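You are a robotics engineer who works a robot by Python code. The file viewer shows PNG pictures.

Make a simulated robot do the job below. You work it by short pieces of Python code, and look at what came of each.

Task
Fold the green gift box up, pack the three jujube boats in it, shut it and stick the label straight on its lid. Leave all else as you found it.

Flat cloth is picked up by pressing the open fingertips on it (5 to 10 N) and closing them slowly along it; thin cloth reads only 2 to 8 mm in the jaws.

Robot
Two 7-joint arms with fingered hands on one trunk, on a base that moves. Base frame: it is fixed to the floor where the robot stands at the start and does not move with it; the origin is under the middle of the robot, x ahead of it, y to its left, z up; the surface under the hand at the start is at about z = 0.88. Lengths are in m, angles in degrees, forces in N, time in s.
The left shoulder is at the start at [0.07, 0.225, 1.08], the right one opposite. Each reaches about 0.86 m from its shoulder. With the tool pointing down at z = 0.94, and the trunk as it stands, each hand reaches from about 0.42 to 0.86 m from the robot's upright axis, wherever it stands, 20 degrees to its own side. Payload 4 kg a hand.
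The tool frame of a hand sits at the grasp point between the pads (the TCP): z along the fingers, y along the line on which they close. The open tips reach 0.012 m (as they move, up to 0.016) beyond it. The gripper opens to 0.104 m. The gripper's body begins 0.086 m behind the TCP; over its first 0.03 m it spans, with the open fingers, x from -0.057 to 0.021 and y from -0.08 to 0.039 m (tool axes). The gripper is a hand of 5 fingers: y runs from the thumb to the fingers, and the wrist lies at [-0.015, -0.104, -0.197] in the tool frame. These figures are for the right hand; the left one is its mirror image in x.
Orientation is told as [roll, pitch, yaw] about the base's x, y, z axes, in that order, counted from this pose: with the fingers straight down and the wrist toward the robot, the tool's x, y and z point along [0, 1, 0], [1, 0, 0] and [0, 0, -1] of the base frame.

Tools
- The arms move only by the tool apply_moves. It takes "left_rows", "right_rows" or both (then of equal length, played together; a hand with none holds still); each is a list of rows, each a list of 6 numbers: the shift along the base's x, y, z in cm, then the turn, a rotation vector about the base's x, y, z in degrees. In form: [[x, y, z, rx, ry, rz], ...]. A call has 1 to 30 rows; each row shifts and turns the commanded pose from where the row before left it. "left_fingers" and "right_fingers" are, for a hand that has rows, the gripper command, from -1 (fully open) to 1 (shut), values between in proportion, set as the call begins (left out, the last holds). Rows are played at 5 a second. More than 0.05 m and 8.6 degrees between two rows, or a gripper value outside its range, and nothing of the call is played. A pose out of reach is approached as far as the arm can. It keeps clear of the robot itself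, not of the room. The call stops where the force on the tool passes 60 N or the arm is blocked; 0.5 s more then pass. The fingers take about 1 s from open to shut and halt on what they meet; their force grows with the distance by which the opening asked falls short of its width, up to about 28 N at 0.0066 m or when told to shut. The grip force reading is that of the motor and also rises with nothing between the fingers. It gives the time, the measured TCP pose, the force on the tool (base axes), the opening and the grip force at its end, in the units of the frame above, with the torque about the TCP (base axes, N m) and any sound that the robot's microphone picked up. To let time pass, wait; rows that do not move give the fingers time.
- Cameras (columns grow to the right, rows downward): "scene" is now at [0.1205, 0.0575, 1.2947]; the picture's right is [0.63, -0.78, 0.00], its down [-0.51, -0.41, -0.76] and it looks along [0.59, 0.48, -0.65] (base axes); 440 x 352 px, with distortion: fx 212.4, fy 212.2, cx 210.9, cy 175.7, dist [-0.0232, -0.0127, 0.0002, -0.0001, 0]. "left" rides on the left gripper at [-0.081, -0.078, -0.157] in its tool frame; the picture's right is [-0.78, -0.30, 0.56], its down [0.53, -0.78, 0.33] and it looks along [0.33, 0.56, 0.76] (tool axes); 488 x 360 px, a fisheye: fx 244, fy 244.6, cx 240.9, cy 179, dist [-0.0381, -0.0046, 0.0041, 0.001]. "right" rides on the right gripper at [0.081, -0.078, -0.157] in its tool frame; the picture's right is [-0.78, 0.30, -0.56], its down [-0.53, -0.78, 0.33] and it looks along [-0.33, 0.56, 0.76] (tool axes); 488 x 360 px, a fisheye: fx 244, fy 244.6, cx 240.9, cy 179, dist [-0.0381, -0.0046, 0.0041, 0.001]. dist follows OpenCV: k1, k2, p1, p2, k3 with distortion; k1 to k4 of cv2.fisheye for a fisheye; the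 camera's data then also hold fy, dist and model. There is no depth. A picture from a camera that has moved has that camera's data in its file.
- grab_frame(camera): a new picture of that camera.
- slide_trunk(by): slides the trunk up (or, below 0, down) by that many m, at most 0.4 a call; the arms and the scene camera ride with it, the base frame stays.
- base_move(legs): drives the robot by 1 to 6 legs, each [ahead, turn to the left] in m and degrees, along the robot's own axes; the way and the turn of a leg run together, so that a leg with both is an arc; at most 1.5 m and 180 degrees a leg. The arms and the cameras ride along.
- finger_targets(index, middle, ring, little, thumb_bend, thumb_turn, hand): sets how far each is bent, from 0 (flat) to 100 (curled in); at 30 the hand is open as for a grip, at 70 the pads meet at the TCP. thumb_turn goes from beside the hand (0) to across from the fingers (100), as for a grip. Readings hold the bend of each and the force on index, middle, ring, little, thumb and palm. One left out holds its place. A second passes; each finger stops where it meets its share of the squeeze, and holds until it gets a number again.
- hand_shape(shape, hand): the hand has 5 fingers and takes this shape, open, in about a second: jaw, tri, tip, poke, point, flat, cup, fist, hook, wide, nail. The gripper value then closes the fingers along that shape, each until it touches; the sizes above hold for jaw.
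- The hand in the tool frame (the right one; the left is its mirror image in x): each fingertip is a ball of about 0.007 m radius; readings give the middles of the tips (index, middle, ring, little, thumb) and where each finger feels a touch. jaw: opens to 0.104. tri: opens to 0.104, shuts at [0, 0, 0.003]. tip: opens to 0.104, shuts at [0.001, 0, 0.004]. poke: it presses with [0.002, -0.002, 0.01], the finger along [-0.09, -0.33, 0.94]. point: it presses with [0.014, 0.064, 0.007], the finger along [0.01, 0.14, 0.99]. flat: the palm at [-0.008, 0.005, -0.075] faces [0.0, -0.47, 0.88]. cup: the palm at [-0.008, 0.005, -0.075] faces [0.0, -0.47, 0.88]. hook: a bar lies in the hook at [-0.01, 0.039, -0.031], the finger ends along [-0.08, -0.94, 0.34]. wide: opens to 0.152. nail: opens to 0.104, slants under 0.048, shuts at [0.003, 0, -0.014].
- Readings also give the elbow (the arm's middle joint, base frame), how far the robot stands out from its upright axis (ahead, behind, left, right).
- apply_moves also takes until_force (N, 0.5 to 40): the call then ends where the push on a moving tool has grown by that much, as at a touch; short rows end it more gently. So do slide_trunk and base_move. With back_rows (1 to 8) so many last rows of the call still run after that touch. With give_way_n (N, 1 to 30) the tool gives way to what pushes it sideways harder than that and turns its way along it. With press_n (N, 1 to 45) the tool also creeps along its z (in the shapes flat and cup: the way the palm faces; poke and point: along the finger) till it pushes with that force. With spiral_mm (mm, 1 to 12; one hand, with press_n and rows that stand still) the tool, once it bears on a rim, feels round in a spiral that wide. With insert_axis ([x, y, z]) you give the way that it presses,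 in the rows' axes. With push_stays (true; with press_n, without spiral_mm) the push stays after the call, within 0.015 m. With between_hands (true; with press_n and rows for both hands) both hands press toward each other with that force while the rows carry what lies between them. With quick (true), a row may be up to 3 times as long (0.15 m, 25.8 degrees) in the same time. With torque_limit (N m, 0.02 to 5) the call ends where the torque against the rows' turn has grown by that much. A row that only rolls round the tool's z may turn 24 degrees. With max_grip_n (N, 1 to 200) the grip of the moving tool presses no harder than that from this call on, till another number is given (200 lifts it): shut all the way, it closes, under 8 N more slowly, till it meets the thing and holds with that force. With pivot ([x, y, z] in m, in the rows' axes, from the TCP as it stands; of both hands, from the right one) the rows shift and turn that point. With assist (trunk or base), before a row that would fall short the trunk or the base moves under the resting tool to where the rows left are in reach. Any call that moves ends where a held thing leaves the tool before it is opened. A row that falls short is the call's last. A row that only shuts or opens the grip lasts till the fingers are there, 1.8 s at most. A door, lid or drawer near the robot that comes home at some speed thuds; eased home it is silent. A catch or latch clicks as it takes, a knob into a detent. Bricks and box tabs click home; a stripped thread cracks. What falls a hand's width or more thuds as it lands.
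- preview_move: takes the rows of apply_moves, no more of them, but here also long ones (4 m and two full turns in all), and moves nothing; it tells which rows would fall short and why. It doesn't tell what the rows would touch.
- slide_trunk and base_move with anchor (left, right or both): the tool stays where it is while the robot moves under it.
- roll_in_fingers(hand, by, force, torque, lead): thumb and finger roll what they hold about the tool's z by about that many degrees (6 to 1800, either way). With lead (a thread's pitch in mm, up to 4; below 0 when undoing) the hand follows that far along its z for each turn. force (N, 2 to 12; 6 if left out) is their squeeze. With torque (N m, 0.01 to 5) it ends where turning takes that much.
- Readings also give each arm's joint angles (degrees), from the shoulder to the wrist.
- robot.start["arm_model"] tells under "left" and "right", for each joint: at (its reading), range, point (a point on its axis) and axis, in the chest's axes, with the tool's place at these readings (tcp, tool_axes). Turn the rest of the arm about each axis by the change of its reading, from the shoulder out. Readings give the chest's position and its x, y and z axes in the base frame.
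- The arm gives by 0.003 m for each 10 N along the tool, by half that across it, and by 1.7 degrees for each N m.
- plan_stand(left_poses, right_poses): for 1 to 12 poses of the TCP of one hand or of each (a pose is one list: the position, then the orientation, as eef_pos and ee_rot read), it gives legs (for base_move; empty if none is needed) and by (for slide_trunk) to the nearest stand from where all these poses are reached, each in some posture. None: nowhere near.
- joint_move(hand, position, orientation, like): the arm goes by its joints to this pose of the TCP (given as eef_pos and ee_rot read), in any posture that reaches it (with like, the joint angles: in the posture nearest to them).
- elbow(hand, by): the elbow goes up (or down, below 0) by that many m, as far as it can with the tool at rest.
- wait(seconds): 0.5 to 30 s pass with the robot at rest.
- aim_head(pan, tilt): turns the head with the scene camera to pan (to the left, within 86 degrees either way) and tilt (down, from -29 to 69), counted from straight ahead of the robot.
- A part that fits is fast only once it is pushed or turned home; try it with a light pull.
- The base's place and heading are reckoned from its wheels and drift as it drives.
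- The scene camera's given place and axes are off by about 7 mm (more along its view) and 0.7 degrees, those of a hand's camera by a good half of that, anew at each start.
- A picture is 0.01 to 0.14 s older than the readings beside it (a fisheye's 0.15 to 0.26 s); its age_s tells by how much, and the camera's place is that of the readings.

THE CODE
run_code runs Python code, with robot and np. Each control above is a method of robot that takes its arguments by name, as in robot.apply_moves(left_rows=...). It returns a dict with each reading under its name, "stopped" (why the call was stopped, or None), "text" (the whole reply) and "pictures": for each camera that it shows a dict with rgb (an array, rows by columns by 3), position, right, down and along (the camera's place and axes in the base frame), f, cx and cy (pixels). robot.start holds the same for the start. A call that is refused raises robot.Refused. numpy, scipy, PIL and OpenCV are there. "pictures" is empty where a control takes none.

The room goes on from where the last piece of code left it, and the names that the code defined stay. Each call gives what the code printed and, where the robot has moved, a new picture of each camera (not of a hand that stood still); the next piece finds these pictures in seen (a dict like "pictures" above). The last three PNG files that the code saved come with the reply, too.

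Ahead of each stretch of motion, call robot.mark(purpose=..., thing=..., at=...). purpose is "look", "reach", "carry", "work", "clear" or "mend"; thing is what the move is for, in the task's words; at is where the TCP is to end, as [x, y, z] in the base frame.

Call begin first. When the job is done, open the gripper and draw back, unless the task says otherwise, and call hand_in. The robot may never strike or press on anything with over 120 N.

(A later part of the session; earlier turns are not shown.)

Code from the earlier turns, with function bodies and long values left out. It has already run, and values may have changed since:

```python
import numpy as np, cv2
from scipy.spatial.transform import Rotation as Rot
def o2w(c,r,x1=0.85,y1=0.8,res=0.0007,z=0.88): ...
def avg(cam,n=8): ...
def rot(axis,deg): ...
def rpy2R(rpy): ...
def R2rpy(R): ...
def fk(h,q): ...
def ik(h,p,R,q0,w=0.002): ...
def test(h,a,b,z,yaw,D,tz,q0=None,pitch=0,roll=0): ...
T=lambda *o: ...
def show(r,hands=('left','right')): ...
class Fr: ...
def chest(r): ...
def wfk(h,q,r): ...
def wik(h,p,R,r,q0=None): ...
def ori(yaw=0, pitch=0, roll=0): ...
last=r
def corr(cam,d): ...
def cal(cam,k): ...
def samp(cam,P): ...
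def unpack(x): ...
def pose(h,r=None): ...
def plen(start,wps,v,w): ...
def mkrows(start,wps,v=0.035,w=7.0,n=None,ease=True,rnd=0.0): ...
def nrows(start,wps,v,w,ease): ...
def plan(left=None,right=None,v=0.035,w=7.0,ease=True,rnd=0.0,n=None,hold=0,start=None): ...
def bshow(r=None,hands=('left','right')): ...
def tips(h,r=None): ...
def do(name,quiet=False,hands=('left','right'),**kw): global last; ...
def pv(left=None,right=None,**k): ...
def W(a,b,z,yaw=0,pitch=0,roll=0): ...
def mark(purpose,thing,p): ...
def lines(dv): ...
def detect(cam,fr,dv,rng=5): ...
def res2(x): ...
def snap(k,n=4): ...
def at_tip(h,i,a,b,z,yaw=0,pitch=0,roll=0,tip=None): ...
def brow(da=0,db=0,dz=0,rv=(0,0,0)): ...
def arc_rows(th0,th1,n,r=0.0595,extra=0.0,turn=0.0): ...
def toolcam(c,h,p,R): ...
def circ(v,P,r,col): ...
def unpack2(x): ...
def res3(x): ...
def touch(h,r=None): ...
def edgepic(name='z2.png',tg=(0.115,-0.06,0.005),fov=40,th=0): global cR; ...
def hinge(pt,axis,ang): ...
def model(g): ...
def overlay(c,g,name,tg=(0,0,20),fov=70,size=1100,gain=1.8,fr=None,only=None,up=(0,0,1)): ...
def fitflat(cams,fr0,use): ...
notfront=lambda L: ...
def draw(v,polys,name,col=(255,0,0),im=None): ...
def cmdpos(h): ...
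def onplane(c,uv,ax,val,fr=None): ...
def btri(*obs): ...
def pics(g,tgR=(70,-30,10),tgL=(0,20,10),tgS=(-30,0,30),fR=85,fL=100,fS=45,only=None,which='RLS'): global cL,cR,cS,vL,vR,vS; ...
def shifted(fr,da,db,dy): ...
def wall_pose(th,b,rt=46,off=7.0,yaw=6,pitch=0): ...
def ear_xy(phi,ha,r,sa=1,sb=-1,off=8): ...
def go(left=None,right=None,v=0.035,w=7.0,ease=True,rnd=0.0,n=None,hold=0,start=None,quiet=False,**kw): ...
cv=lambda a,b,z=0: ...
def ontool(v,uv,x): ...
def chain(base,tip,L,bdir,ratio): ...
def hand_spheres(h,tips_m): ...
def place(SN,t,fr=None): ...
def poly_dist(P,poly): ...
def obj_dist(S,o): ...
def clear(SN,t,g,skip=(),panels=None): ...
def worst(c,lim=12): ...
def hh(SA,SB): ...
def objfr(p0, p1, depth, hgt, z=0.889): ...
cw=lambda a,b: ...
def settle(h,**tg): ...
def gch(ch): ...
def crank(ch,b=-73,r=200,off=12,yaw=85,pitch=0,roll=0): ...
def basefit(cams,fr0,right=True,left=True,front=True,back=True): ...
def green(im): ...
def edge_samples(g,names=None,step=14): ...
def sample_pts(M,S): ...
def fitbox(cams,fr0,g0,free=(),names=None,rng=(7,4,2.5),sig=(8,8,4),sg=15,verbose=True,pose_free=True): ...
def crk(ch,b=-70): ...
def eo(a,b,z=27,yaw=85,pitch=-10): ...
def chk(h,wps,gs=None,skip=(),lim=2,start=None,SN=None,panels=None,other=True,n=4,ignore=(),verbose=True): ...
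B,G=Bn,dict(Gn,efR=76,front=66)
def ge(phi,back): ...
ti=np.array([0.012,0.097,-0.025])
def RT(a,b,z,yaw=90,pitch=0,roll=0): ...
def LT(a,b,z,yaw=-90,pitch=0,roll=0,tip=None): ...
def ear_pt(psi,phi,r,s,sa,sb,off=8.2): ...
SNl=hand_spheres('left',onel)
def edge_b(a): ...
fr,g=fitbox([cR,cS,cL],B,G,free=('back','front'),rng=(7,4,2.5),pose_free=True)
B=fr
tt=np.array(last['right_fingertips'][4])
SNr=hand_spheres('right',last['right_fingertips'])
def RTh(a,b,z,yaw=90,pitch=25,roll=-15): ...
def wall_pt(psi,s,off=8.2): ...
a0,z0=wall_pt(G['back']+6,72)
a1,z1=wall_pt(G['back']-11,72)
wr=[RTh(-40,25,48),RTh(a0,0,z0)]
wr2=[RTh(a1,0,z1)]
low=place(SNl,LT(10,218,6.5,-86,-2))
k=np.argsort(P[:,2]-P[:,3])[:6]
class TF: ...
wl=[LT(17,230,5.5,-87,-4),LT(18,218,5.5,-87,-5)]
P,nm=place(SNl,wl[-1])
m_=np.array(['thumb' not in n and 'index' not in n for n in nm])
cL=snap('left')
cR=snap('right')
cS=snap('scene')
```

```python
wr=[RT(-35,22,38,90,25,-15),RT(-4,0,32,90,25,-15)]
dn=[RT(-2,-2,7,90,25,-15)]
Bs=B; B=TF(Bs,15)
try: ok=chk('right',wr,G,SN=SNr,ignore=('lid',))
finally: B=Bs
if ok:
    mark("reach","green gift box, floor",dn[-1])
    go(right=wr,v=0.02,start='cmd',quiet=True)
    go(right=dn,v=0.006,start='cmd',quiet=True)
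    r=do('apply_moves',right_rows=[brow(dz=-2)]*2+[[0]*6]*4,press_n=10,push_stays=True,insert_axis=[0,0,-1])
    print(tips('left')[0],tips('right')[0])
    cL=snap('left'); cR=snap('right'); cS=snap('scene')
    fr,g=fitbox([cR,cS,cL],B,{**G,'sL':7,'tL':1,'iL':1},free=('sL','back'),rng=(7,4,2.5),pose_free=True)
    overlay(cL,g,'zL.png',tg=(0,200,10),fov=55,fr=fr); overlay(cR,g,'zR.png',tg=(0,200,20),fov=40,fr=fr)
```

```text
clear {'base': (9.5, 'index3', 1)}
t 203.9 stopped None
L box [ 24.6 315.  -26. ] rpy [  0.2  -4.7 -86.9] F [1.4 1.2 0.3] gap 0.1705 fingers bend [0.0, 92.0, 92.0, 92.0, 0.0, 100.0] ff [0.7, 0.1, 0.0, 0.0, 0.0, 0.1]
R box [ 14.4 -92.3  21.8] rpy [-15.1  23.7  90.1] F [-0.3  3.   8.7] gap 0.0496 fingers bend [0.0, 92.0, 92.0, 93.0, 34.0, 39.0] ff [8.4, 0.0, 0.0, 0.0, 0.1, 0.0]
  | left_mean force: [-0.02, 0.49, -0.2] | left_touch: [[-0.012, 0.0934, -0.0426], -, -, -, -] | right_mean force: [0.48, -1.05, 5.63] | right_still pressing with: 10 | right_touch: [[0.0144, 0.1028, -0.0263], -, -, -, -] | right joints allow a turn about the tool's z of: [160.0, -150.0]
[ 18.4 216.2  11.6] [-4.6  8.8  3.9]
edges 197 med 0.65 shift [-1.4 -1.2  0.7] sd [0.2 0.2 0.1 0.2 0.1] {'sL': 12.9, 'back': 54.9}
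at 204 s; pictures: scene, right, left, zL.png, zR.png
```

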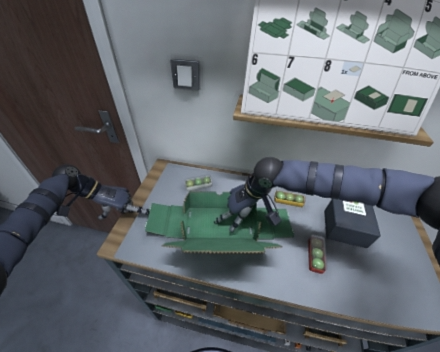

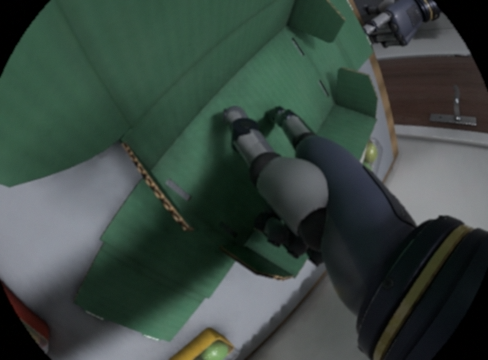

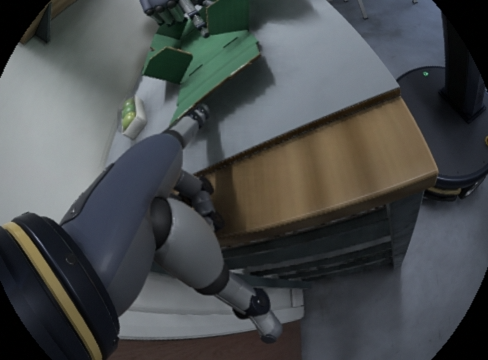

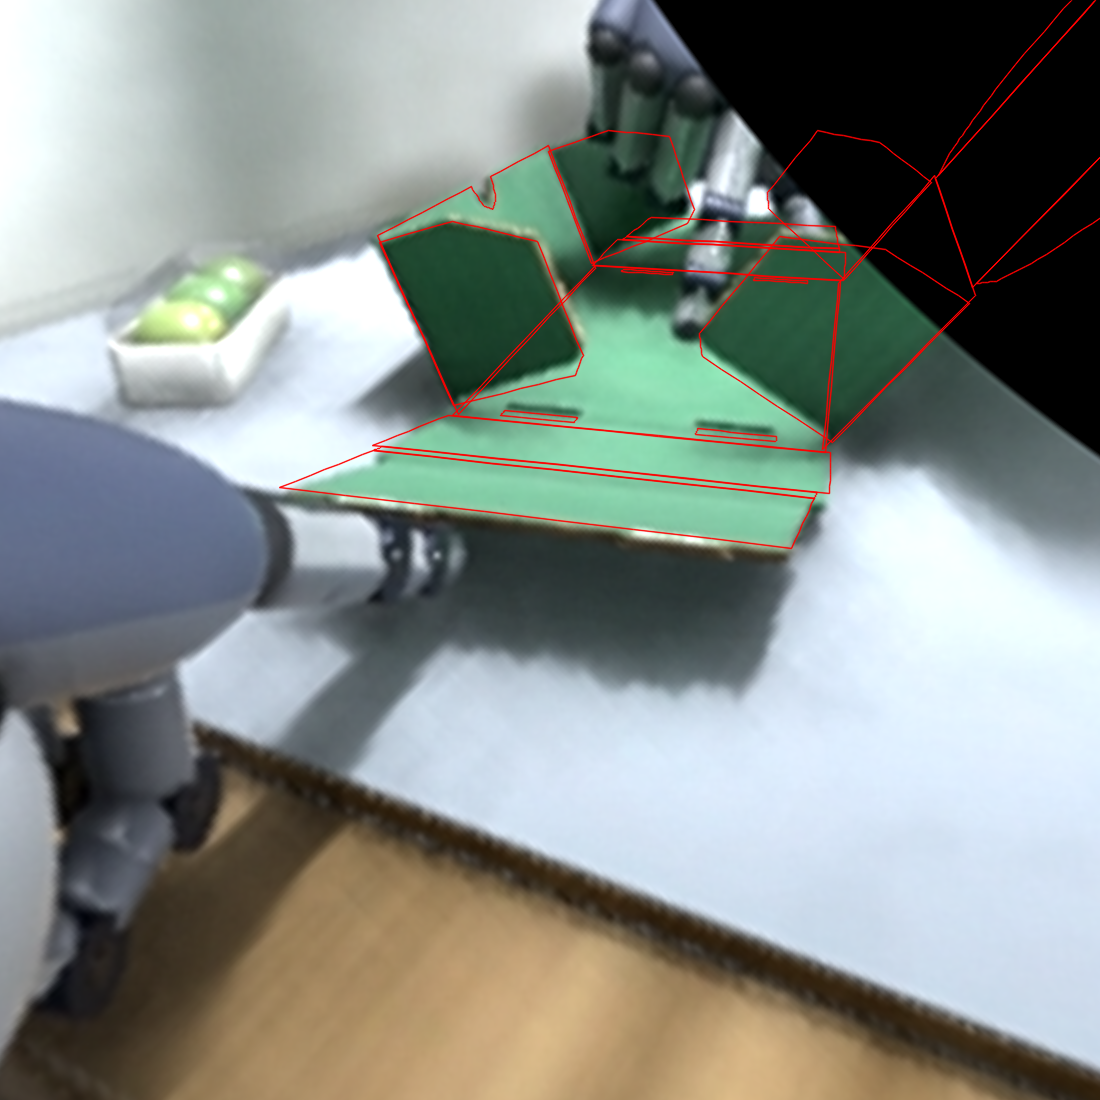

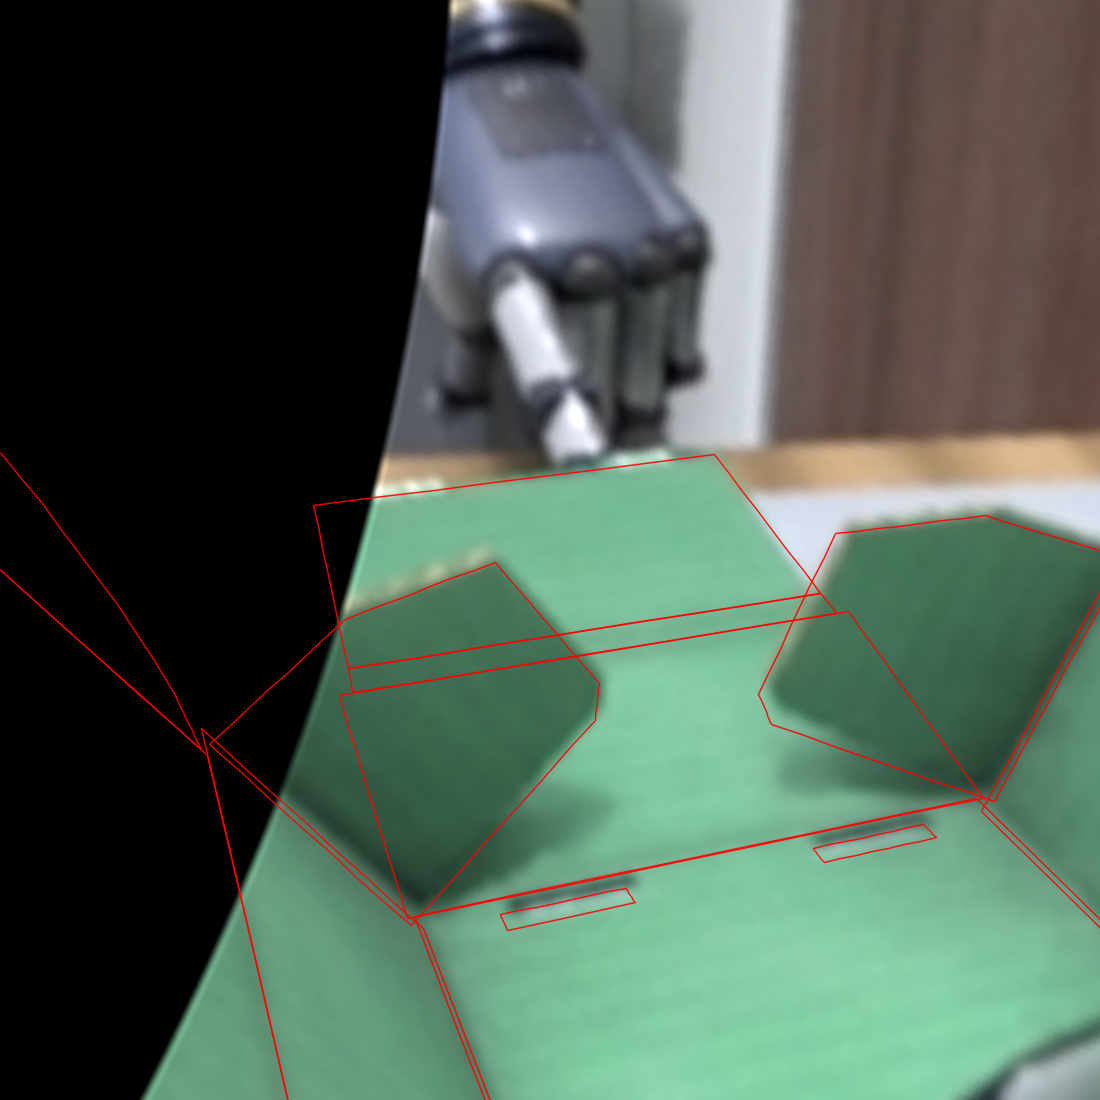

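```python
B=fr; G.update(back=55,sL=10,tL=3,iL=3)
def arcpt(al,R): return 103.4+R*np.cos(np.radians(al)), R*np.sin(np.radians(al))
als=[(13,111,17,-7),(28,108,14,-12),(43,107,10,-17),(58,107,6,-20),(72,107,2,-22),(84,108,0,-23)]
wl=[LT(a,*arcpt(al,R),-88,p) for al,R,a,p in als]
gs=[{**G,'sL':al-2,'tL':6,'iL':6} for al,R,a,p in als]
ok=chk('left',wl,gs,SN=SNl,skip=[('iL',['index3','index2'])],ignore=())
for p in wl:
    P,nm=place(SNl,p); k=np.argmin(P[:,2]-P[:,3]); print(nm[k],np.round(P[k]))
if ok:
    mark("work","green gift box, left side wall",wl[-1])
    go(left=wl,v=0.012,start='cmd',hold=2)
    print(tips('left')[0],tips('right')[0])
    cS=snap('scene'); cL=snap('left'); cR=snap('right')
    fr,g=fitbox([cR,cS,cL],B,{**G,'sL':82,'tL':5,'iL':5,'efL':85,'ebL':85},free=('sL','iL','back','front','efL','ebL'),rng=(9,5,2.5),pose_free=True)
    overlay(cL,g,'zL.png',tg=(0,110,60),fov=70,fr=fr); overlay(cR,g,'zR.png',tg=(0,100,60),fov=70,fr=fr); overlay(cS,g,'zS.png',tg=(0,100,50),fov=30,gain=1.4,size=900,fr=fr)
```

```text
clear {}
thumb3 [ 22. 391.  -6.   8.]
thumb3 [ 19. 375.   5.   8.]
thumb3 [ 15. 353.  12.   8.]
thumb3 [ 11. 328.  21.   8.]
thumb3 [  7. 302.  26.   8.]
thumb3 [  5. 279.  28.   8.]
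t 208.6 stopped None
L box [  8.  194.3  47.7] rpy [  0.4 -22.9 -88.1] F [1.6 0.8 2.6] gap 0.1714 fingers bend [0.0, 92.0, 92.0, 92.0, 0.0, 100.0] ff [2.5, 0.1, 0.0, 0.1, 0.0, 0.0]
R box [ 15.5 -94.7  20.1] rpy [-15.   23.4  89.3] F [-0.7 -0.6  9.5] gap 0.0509 fingers bend [0.0, 92.0, 92.0, 93.0, 34.0, 39.0] ff [9.5, 0.0, 0.1, 0.0, 0.0, 0.0]
  | left_mean force: [0.35, 0.99, 1.29] | left_touch: [[-0.0071, 0.1084, -0.0319], -, -, -, -] | right_mean force: [0.07, -0.5, 8.94] | right_still pressing with: 10 | right_touch: [[0.0132, 0.1036, -0.0273], -, -, -, -] | left joints allow a turn about the tool's z of: [110.0, -220.0]
[  6.3 112.3 116.2] [-2.9  8.7  4.7]
edges 177 med 0.89 shift [ 0.1  0.2 -0.8] sd [0.3 0.2 0.1 0.8 1.2 0.1 1.5 1.4 2.6] {'sL': 79.6, 'iL': 26.6, 'back': 54.8, 'front': 70.0, 'efL': 82.8, 'ebL': 84.8}
at 210 s; pictures: scene, left, zL.png, zR.png, zS.png
```

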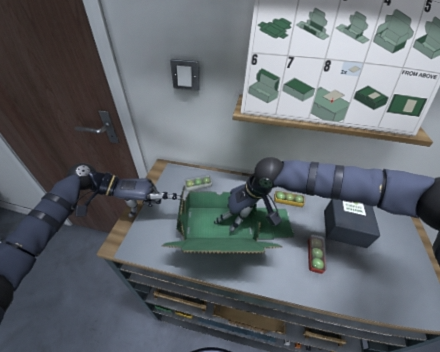

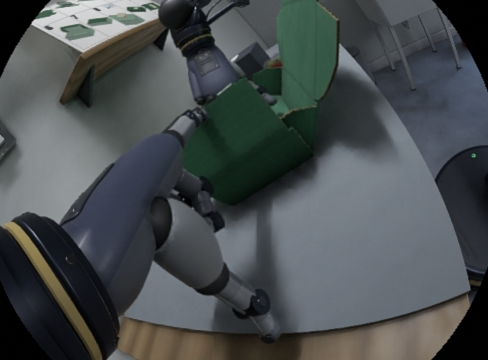

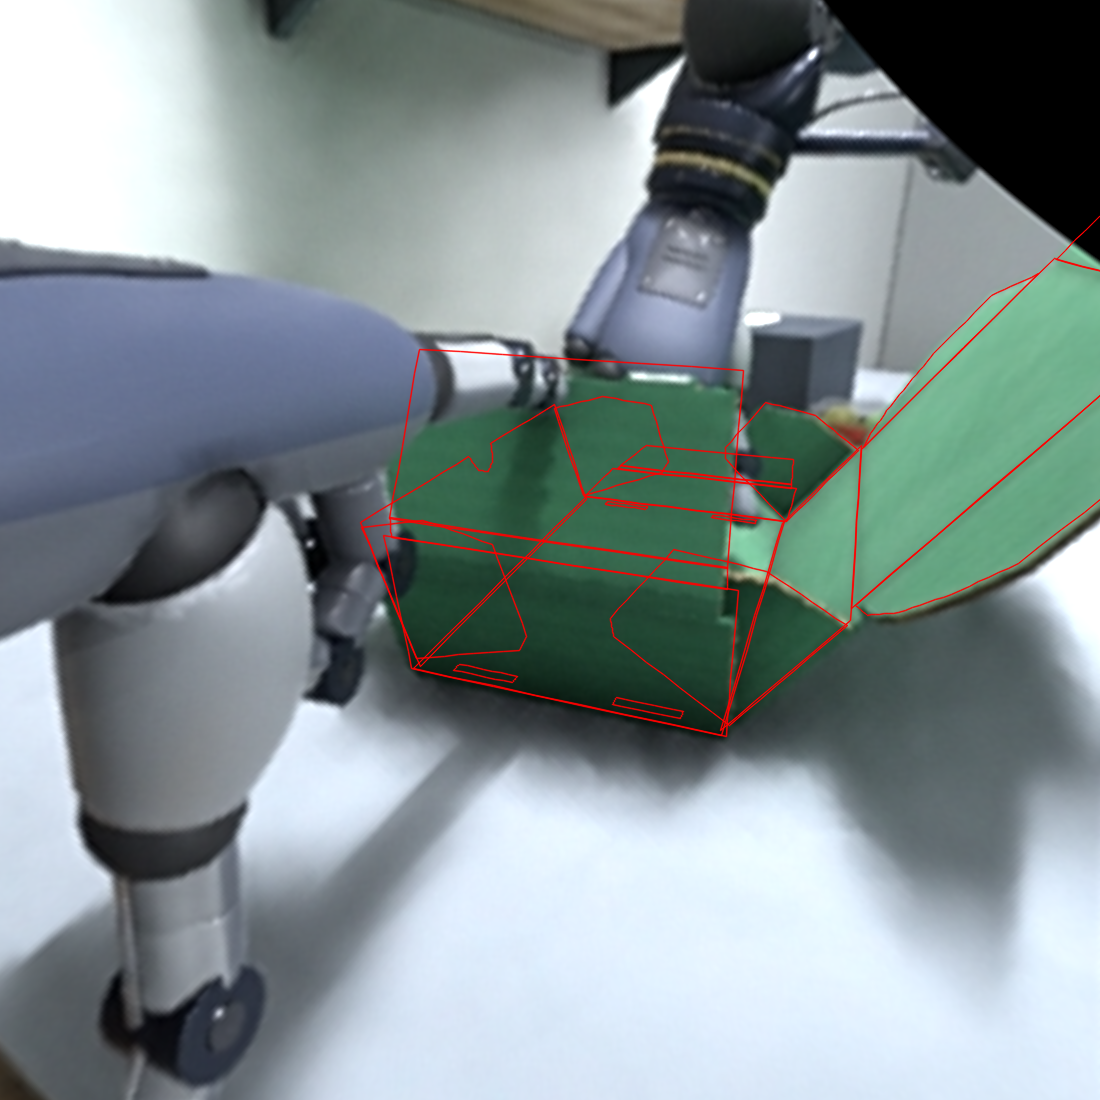

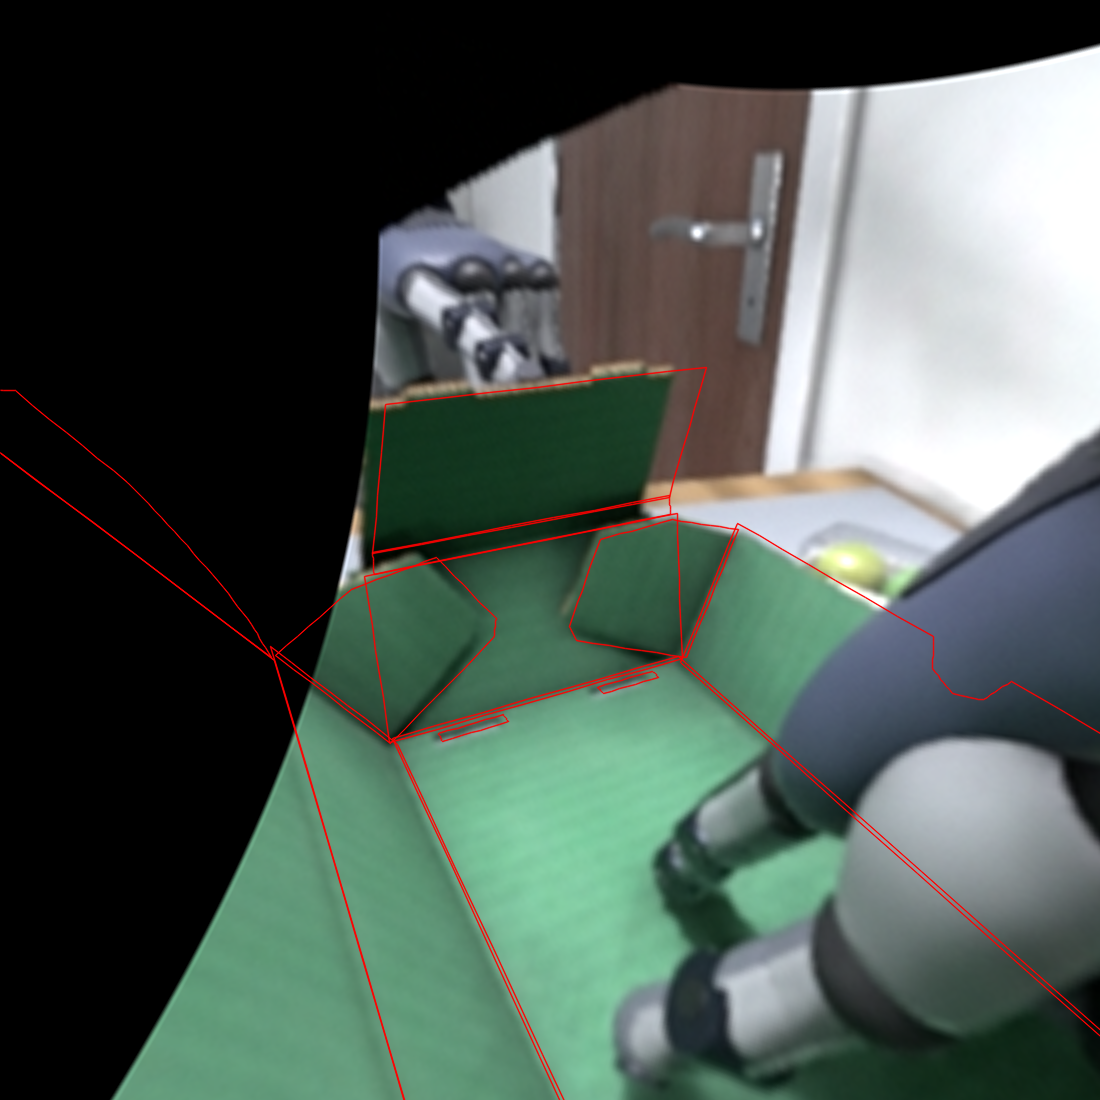

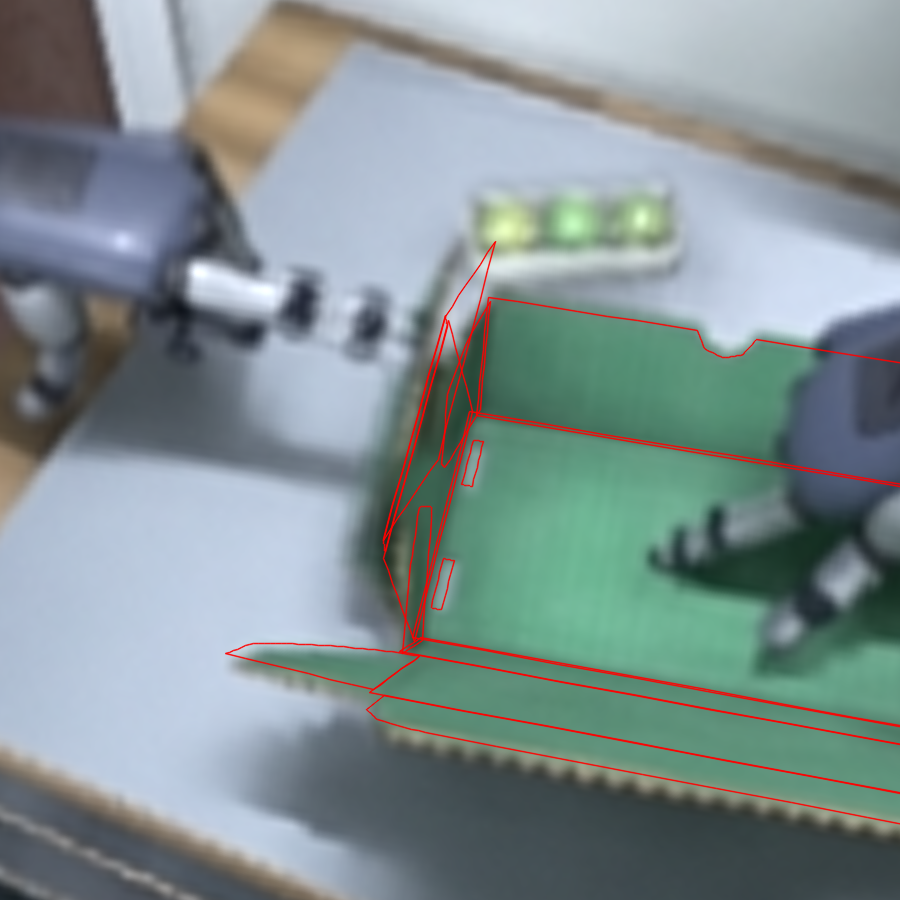

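```python
cS=snap('scene'); cL=snap('left'); cR=snap('right')
fr,g=fitbox([cR,cS,cL],B,{**G,'sL':67,'tL':22,'iL':20,'efL':78,'ebL':78},free=('sL','tL','iL','back','front','efL','ebL'),rng=(7,4,2.5),pose_free=True)
overlay(cL,g,'zL.png',tg=(0,110,70),fov=50,fr=fr); overlay(cR,g,'zR.png',tg=(0,100,60),fov=45,fr=fr)
m=model(g); print(np.round(m['iL'],1))
```

```text
edges 180 med 0.86 shift [ 0.   0.1 -0.8] sd [0.2 0.2 0.1 1.  8.1 7.9 0.1 1.6 1.6 2.1] {'sL': 70.7, 'tL': 20.3, 'iL': 21.9, 'back': 54.8, 'front': 70.1, 'efL': 83.2, 'ebL': 82.8}
[[ 55.5 122.   62.1]
 [ 52.  100.2 113.9]
 [-52.  100.2 113.9]
 [-55.5 122.   62.1]]
at 210 s; pictures: zL.png, zR.png
```

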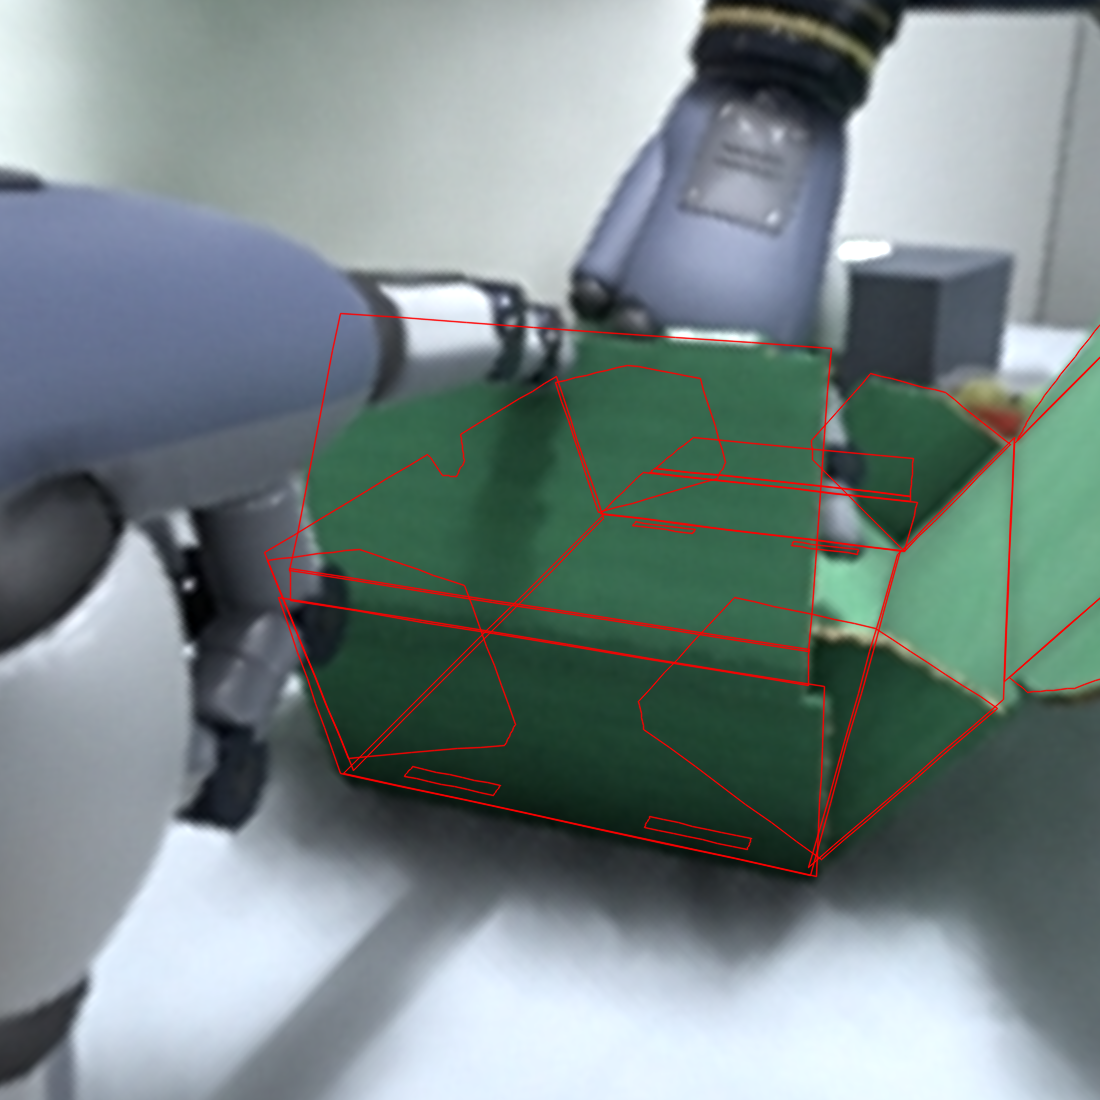

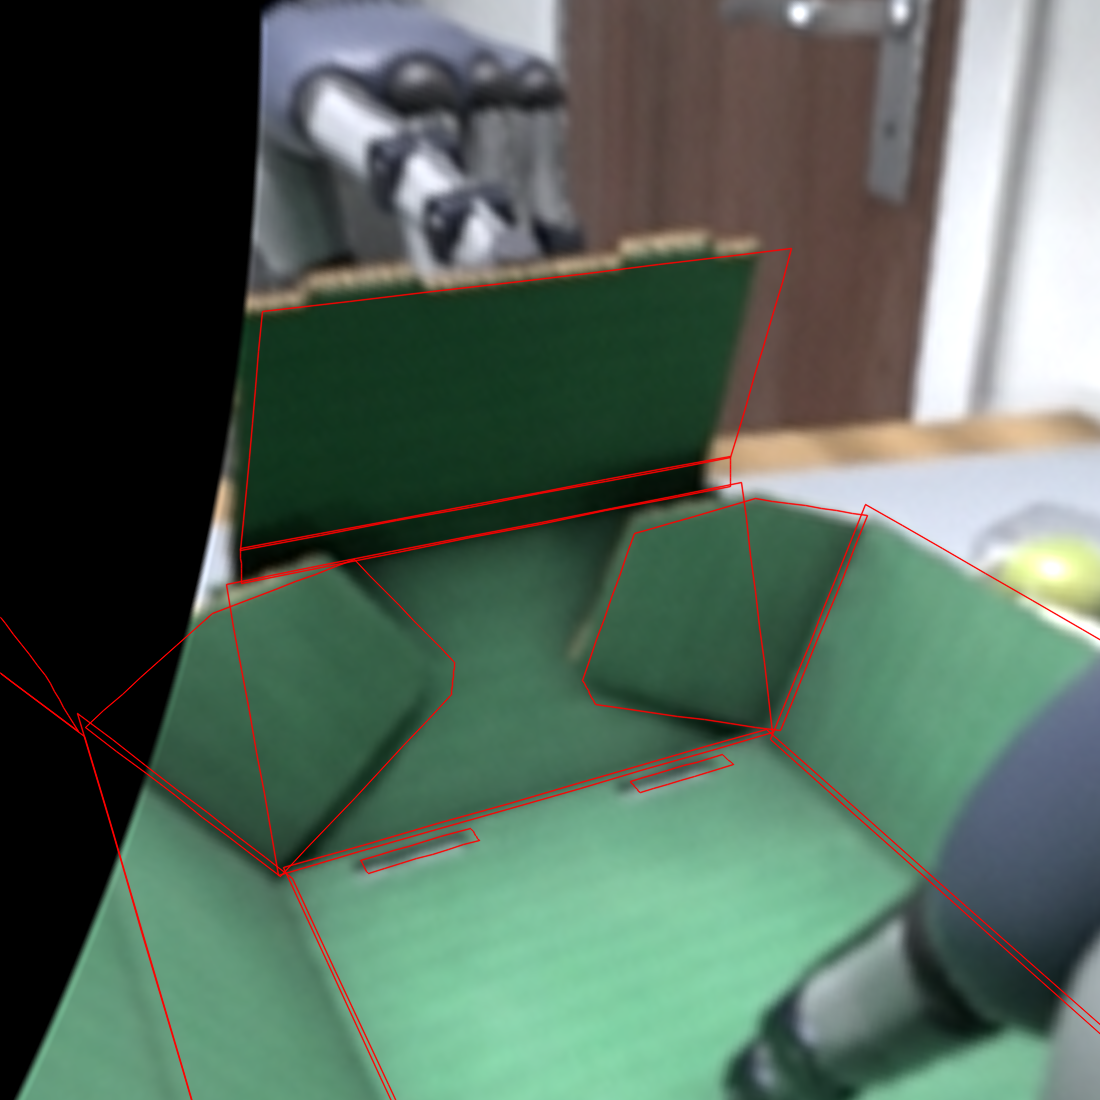

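```python
def flap_pt(th,ph,d,off=8.0):
    t=np.radians(th); f=np.radians(ph)
    p=np.array([103.4,0])+59.4*np.array([np.cos(t),np.sin(t)])+7.4*np.array([np.cos(t+f/2),np.sin(t+f/2)])
    u=np.array([np.cos(t+f),np.sin(t+f)]); n=np.array([np.sin(t+f),-np.cos(t+f)])
    return p+d*u+off*n
print(flap_pt(68,40,55))
st=[(78,48,53,-21),(87,54,51.5,-18),(93,60,50,-15)]
wl=[LT(2,*(flap_pt(t,f,d)+np.array([0,-8])),-88,p) for t,f,d,p in st]
print([np.round(flap_pt(t,f,d)) for t,f,d,p in st])
gs=[{**G,'sL':t,'tL':f/2,'iL':f/2,'efL':90,'ebL':90} for t,f,d,p in st]
ok=chk('left',wl,gs,SN=SNl,skip=[('iL',['index3','index2'])])
if ok:
    go(left=wl[:2],v=0.009,start='cmd',hold=2)
    print(tips('left')[0],touch('left'))
    cS=snap('scene'); cL=snap('left'); cR=snap('right')
    fr,g=fitbox([cR,cS,cL],B,gs[1],free=('sL','tL','iL','back','front','efL','ebL'),rng=(9,5,2.5),pose_free=False)
    overlay(cL,g,'zL.png',tg=(0,90,70),fov=60,fr=fr); overlay(cR,g,'zR.png',tg=(0,90,60),fov=60,fr=fr); overlay(cS,g,'zS.png',tg=(0,100,50),fov=30,gain=1.4,size=900,fr=fr)
```

```text
[116.52240536 117.25045743]
[array([ 90., 113.]), array([ 69., 105.]), array([55., 95.])]
clear {}
t 213.0 stopped None
L box [ 10.9 154.1  45.5] rpy [  0.1 -18.3 -87.8] F [1.4 1.4 1.7] gap 0.1626 fingers bend [2.0, 92.0, 92.0, 92.0, 0.0, 100.0] ff [1.9, 0.0, 0.0, 0.1, 0.1, 0.0]
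R box [ 14.  -90.6  22.8] rpy [-14.8  22.8  89.6] F [-1.3  3.1  9.7] gap 0.0485 fingers bend [0.0, 92.0, 92.0, 93.0, 35.0, 37.0] ff [10.2, 0.1, 0.0, 0.0, 0.0, 0.0]
  | left_mean force: [0.25, 0.87, 0.78] | left_touch: [[-0.0192, 0.0952, -0.0159], -, -, -, -] | right_mean force: [-2.34, 3.3, 10.34] | right_still pressing with: 10 | right_touch: [[0.0139, 0.1022, -0.0239], -, -, -, -] | left joints allow a turn about the tool's z of: [120.0, -150.0]
[-3.4 71.3 95.1] [(0, 'box', [-4.9, 68.0, 90.5], 'rel', [-1.6, -3.3, -4.6])]
edges 184 med 0.83 shift [0. 0. 0.] sd [8.  8.  4.  0.6 6.9 6.8 0.1 1.  2.  1.5] {'sL': 94.0, 'tL': 10.9, 'iL': 36.7, 'back': 54.9, 'front': 64.4, 'efL': 88.5, 'ebL': 102.7}
at 213 s; pictures: scene, left, zL.png, zR.png, zS.png
```

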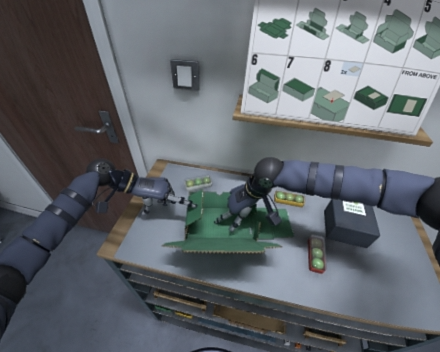

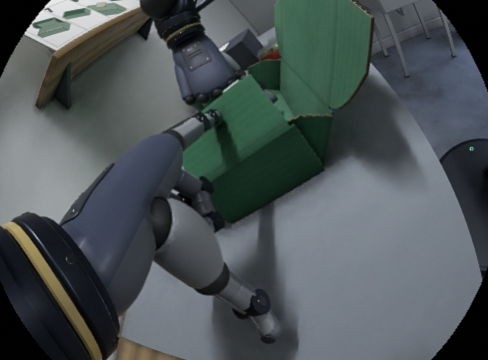

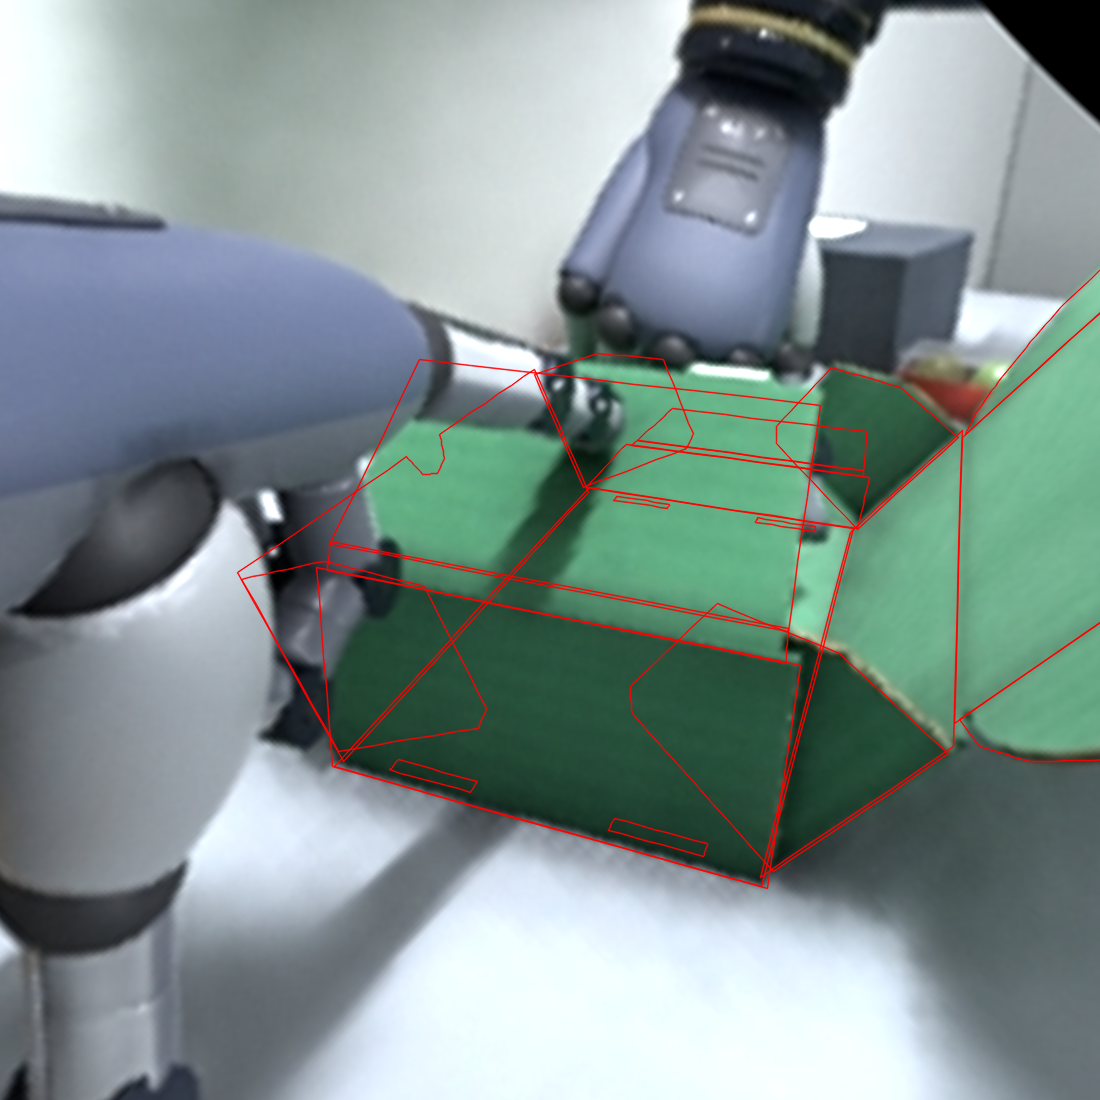

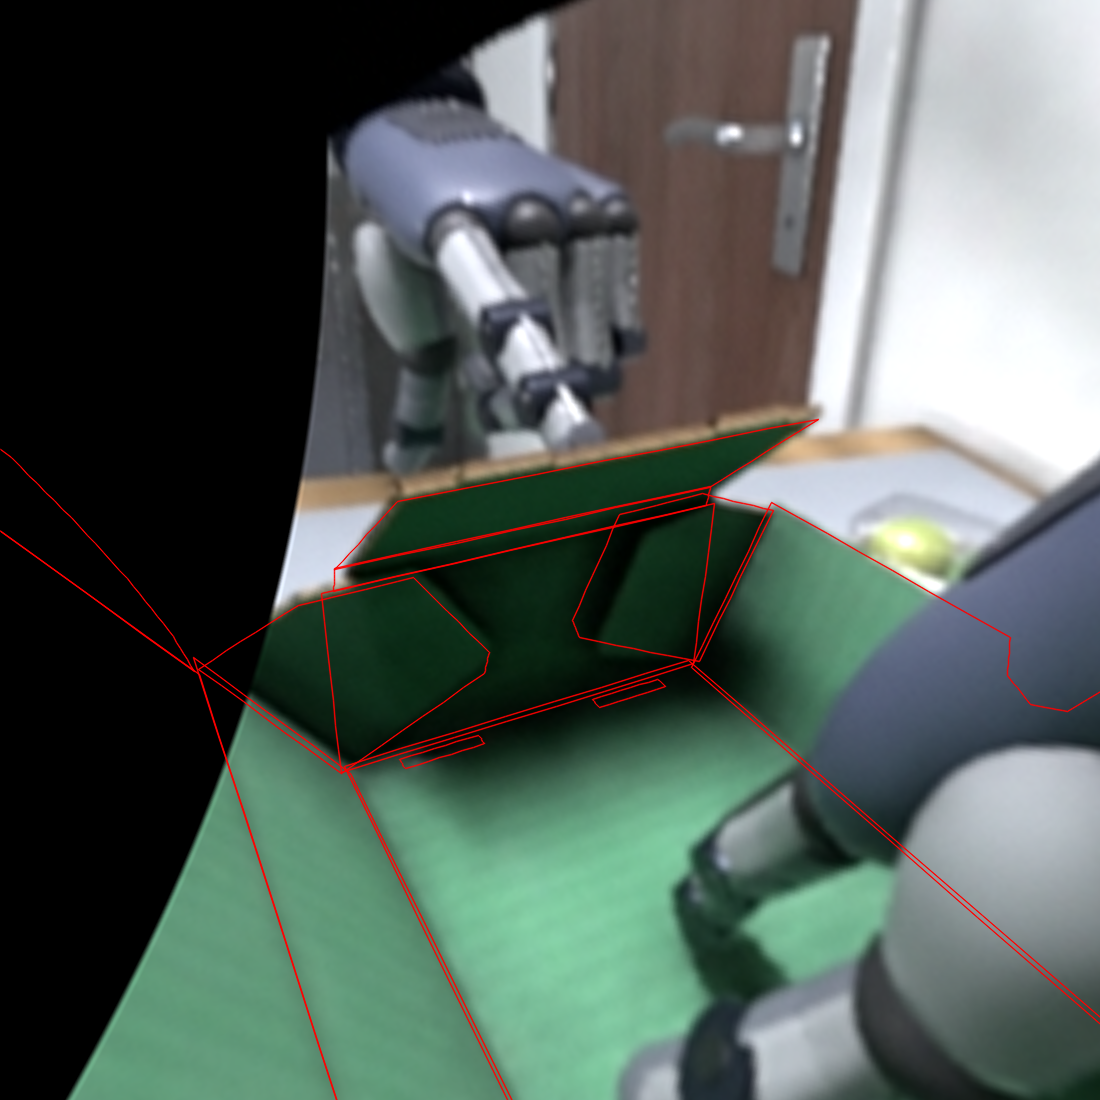

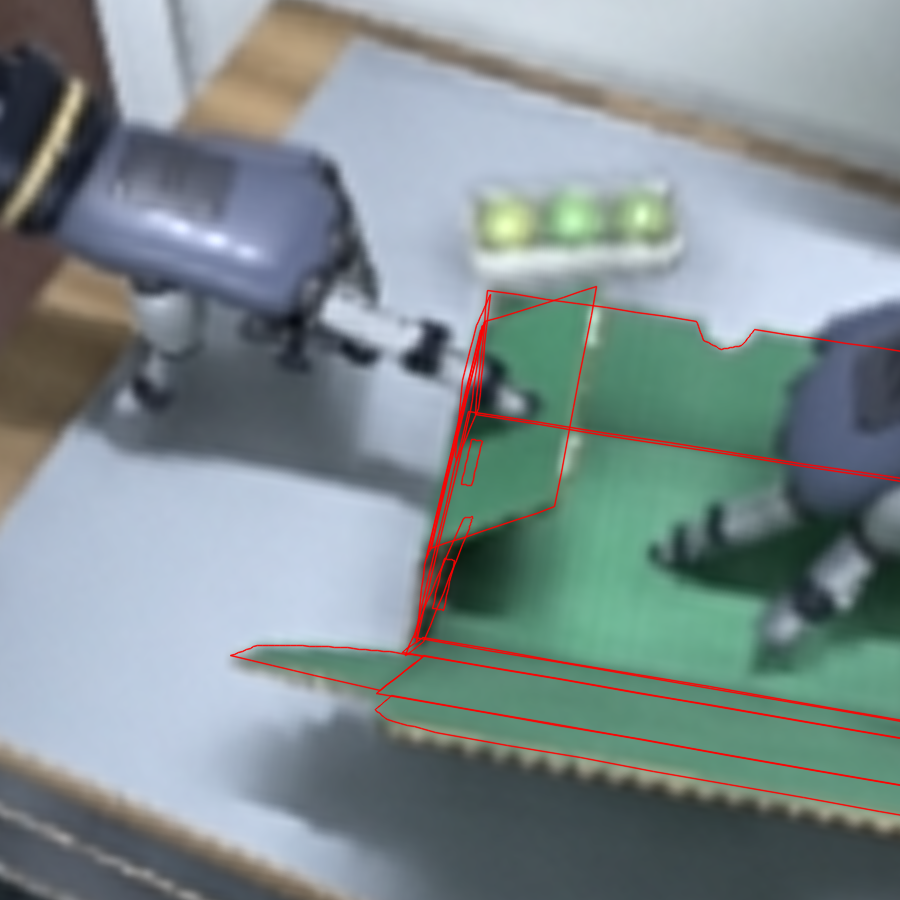

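```python
G.update(sL=94,tL=18,iL=30,front=65,efL=98,ebL=98)
def ftip(b):
    xs=[0,6,13,23,30,34,50,66]; return np.array([-np.interp(b,xs,[11.8,11,10,8.5,7,7,6,6]),np.interp(b,xs,[97,90,82,68,59,52,33,12]),np.interp(b,xs,[-24.5,-18,-10,-1,3,5,6,4])])/1000
def state(tag='',g0=None,free=('sL','tL','iL'),show=True,pf=False):
    global cR,cL,cS,G,B
    cS=snap('scene'); cL=snap('left'); cR=snap('right')
    fr,g=fitbox([cR,cS,cL],B,g0 or G,free=free,rng=(9,5,2.5),pose_free=pf)
    if show: overlay(cL,g,'zL.png',tg=(0,90,50),fov=65,fr=fr); overlay(cR,g,'zR.png',tg=(0,80,45),fov=60,fr=fr); overlay(cS,g,'zS.png',tg=(0,80,40),fov=30,gain=1.4,size=900,fr=fr)
    return fr,g
p1=LT(0,55,79,-88,-18,tip=ftip(0))
go(left=[p1],v=0.008,start='cmd',quiet=True); print(tips('left')[0],last['left_finger forces'])
do('finger_targets',hand='left',index=11,thumb_bend=11,quiet=True); print(tips('left')[0],last['left_bend'],last['left_finger forces'],last['left_fingertips'])
fr,g=state(g0={**G,'sL':95,'tL':40,'iL':50})
```

```text
[ 0.4 55.  86.6] [1.3, 0.0, 0.1, 0.0, 0.0, 0.0]
[ 2.3 56.5 74.4] [6.0, 92.0, 92.0, 92.0, 19.0, 100.0] [4.8, 0.0, 0.0, 0.0, 0.0, 0.0] [[-0.0102, 0.0901, -0.0165], [0.0088, -0.0129, -0.0427], [0.0247, -0.0153, -0.0478], [0.0341, -0.0154, -0.053], [0.0195, -0.0685, -0.0057]]
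edges 173 med 0.83 shift [0. 0. 0.] sd [8.  8.  4.  0.6 4.3 4.2] {'sL': 96.5, 'tL': 33.5, 'iL': 48.9}
at 216 s; pictures: scene, left, zL.png, zR.png, zS.png
```

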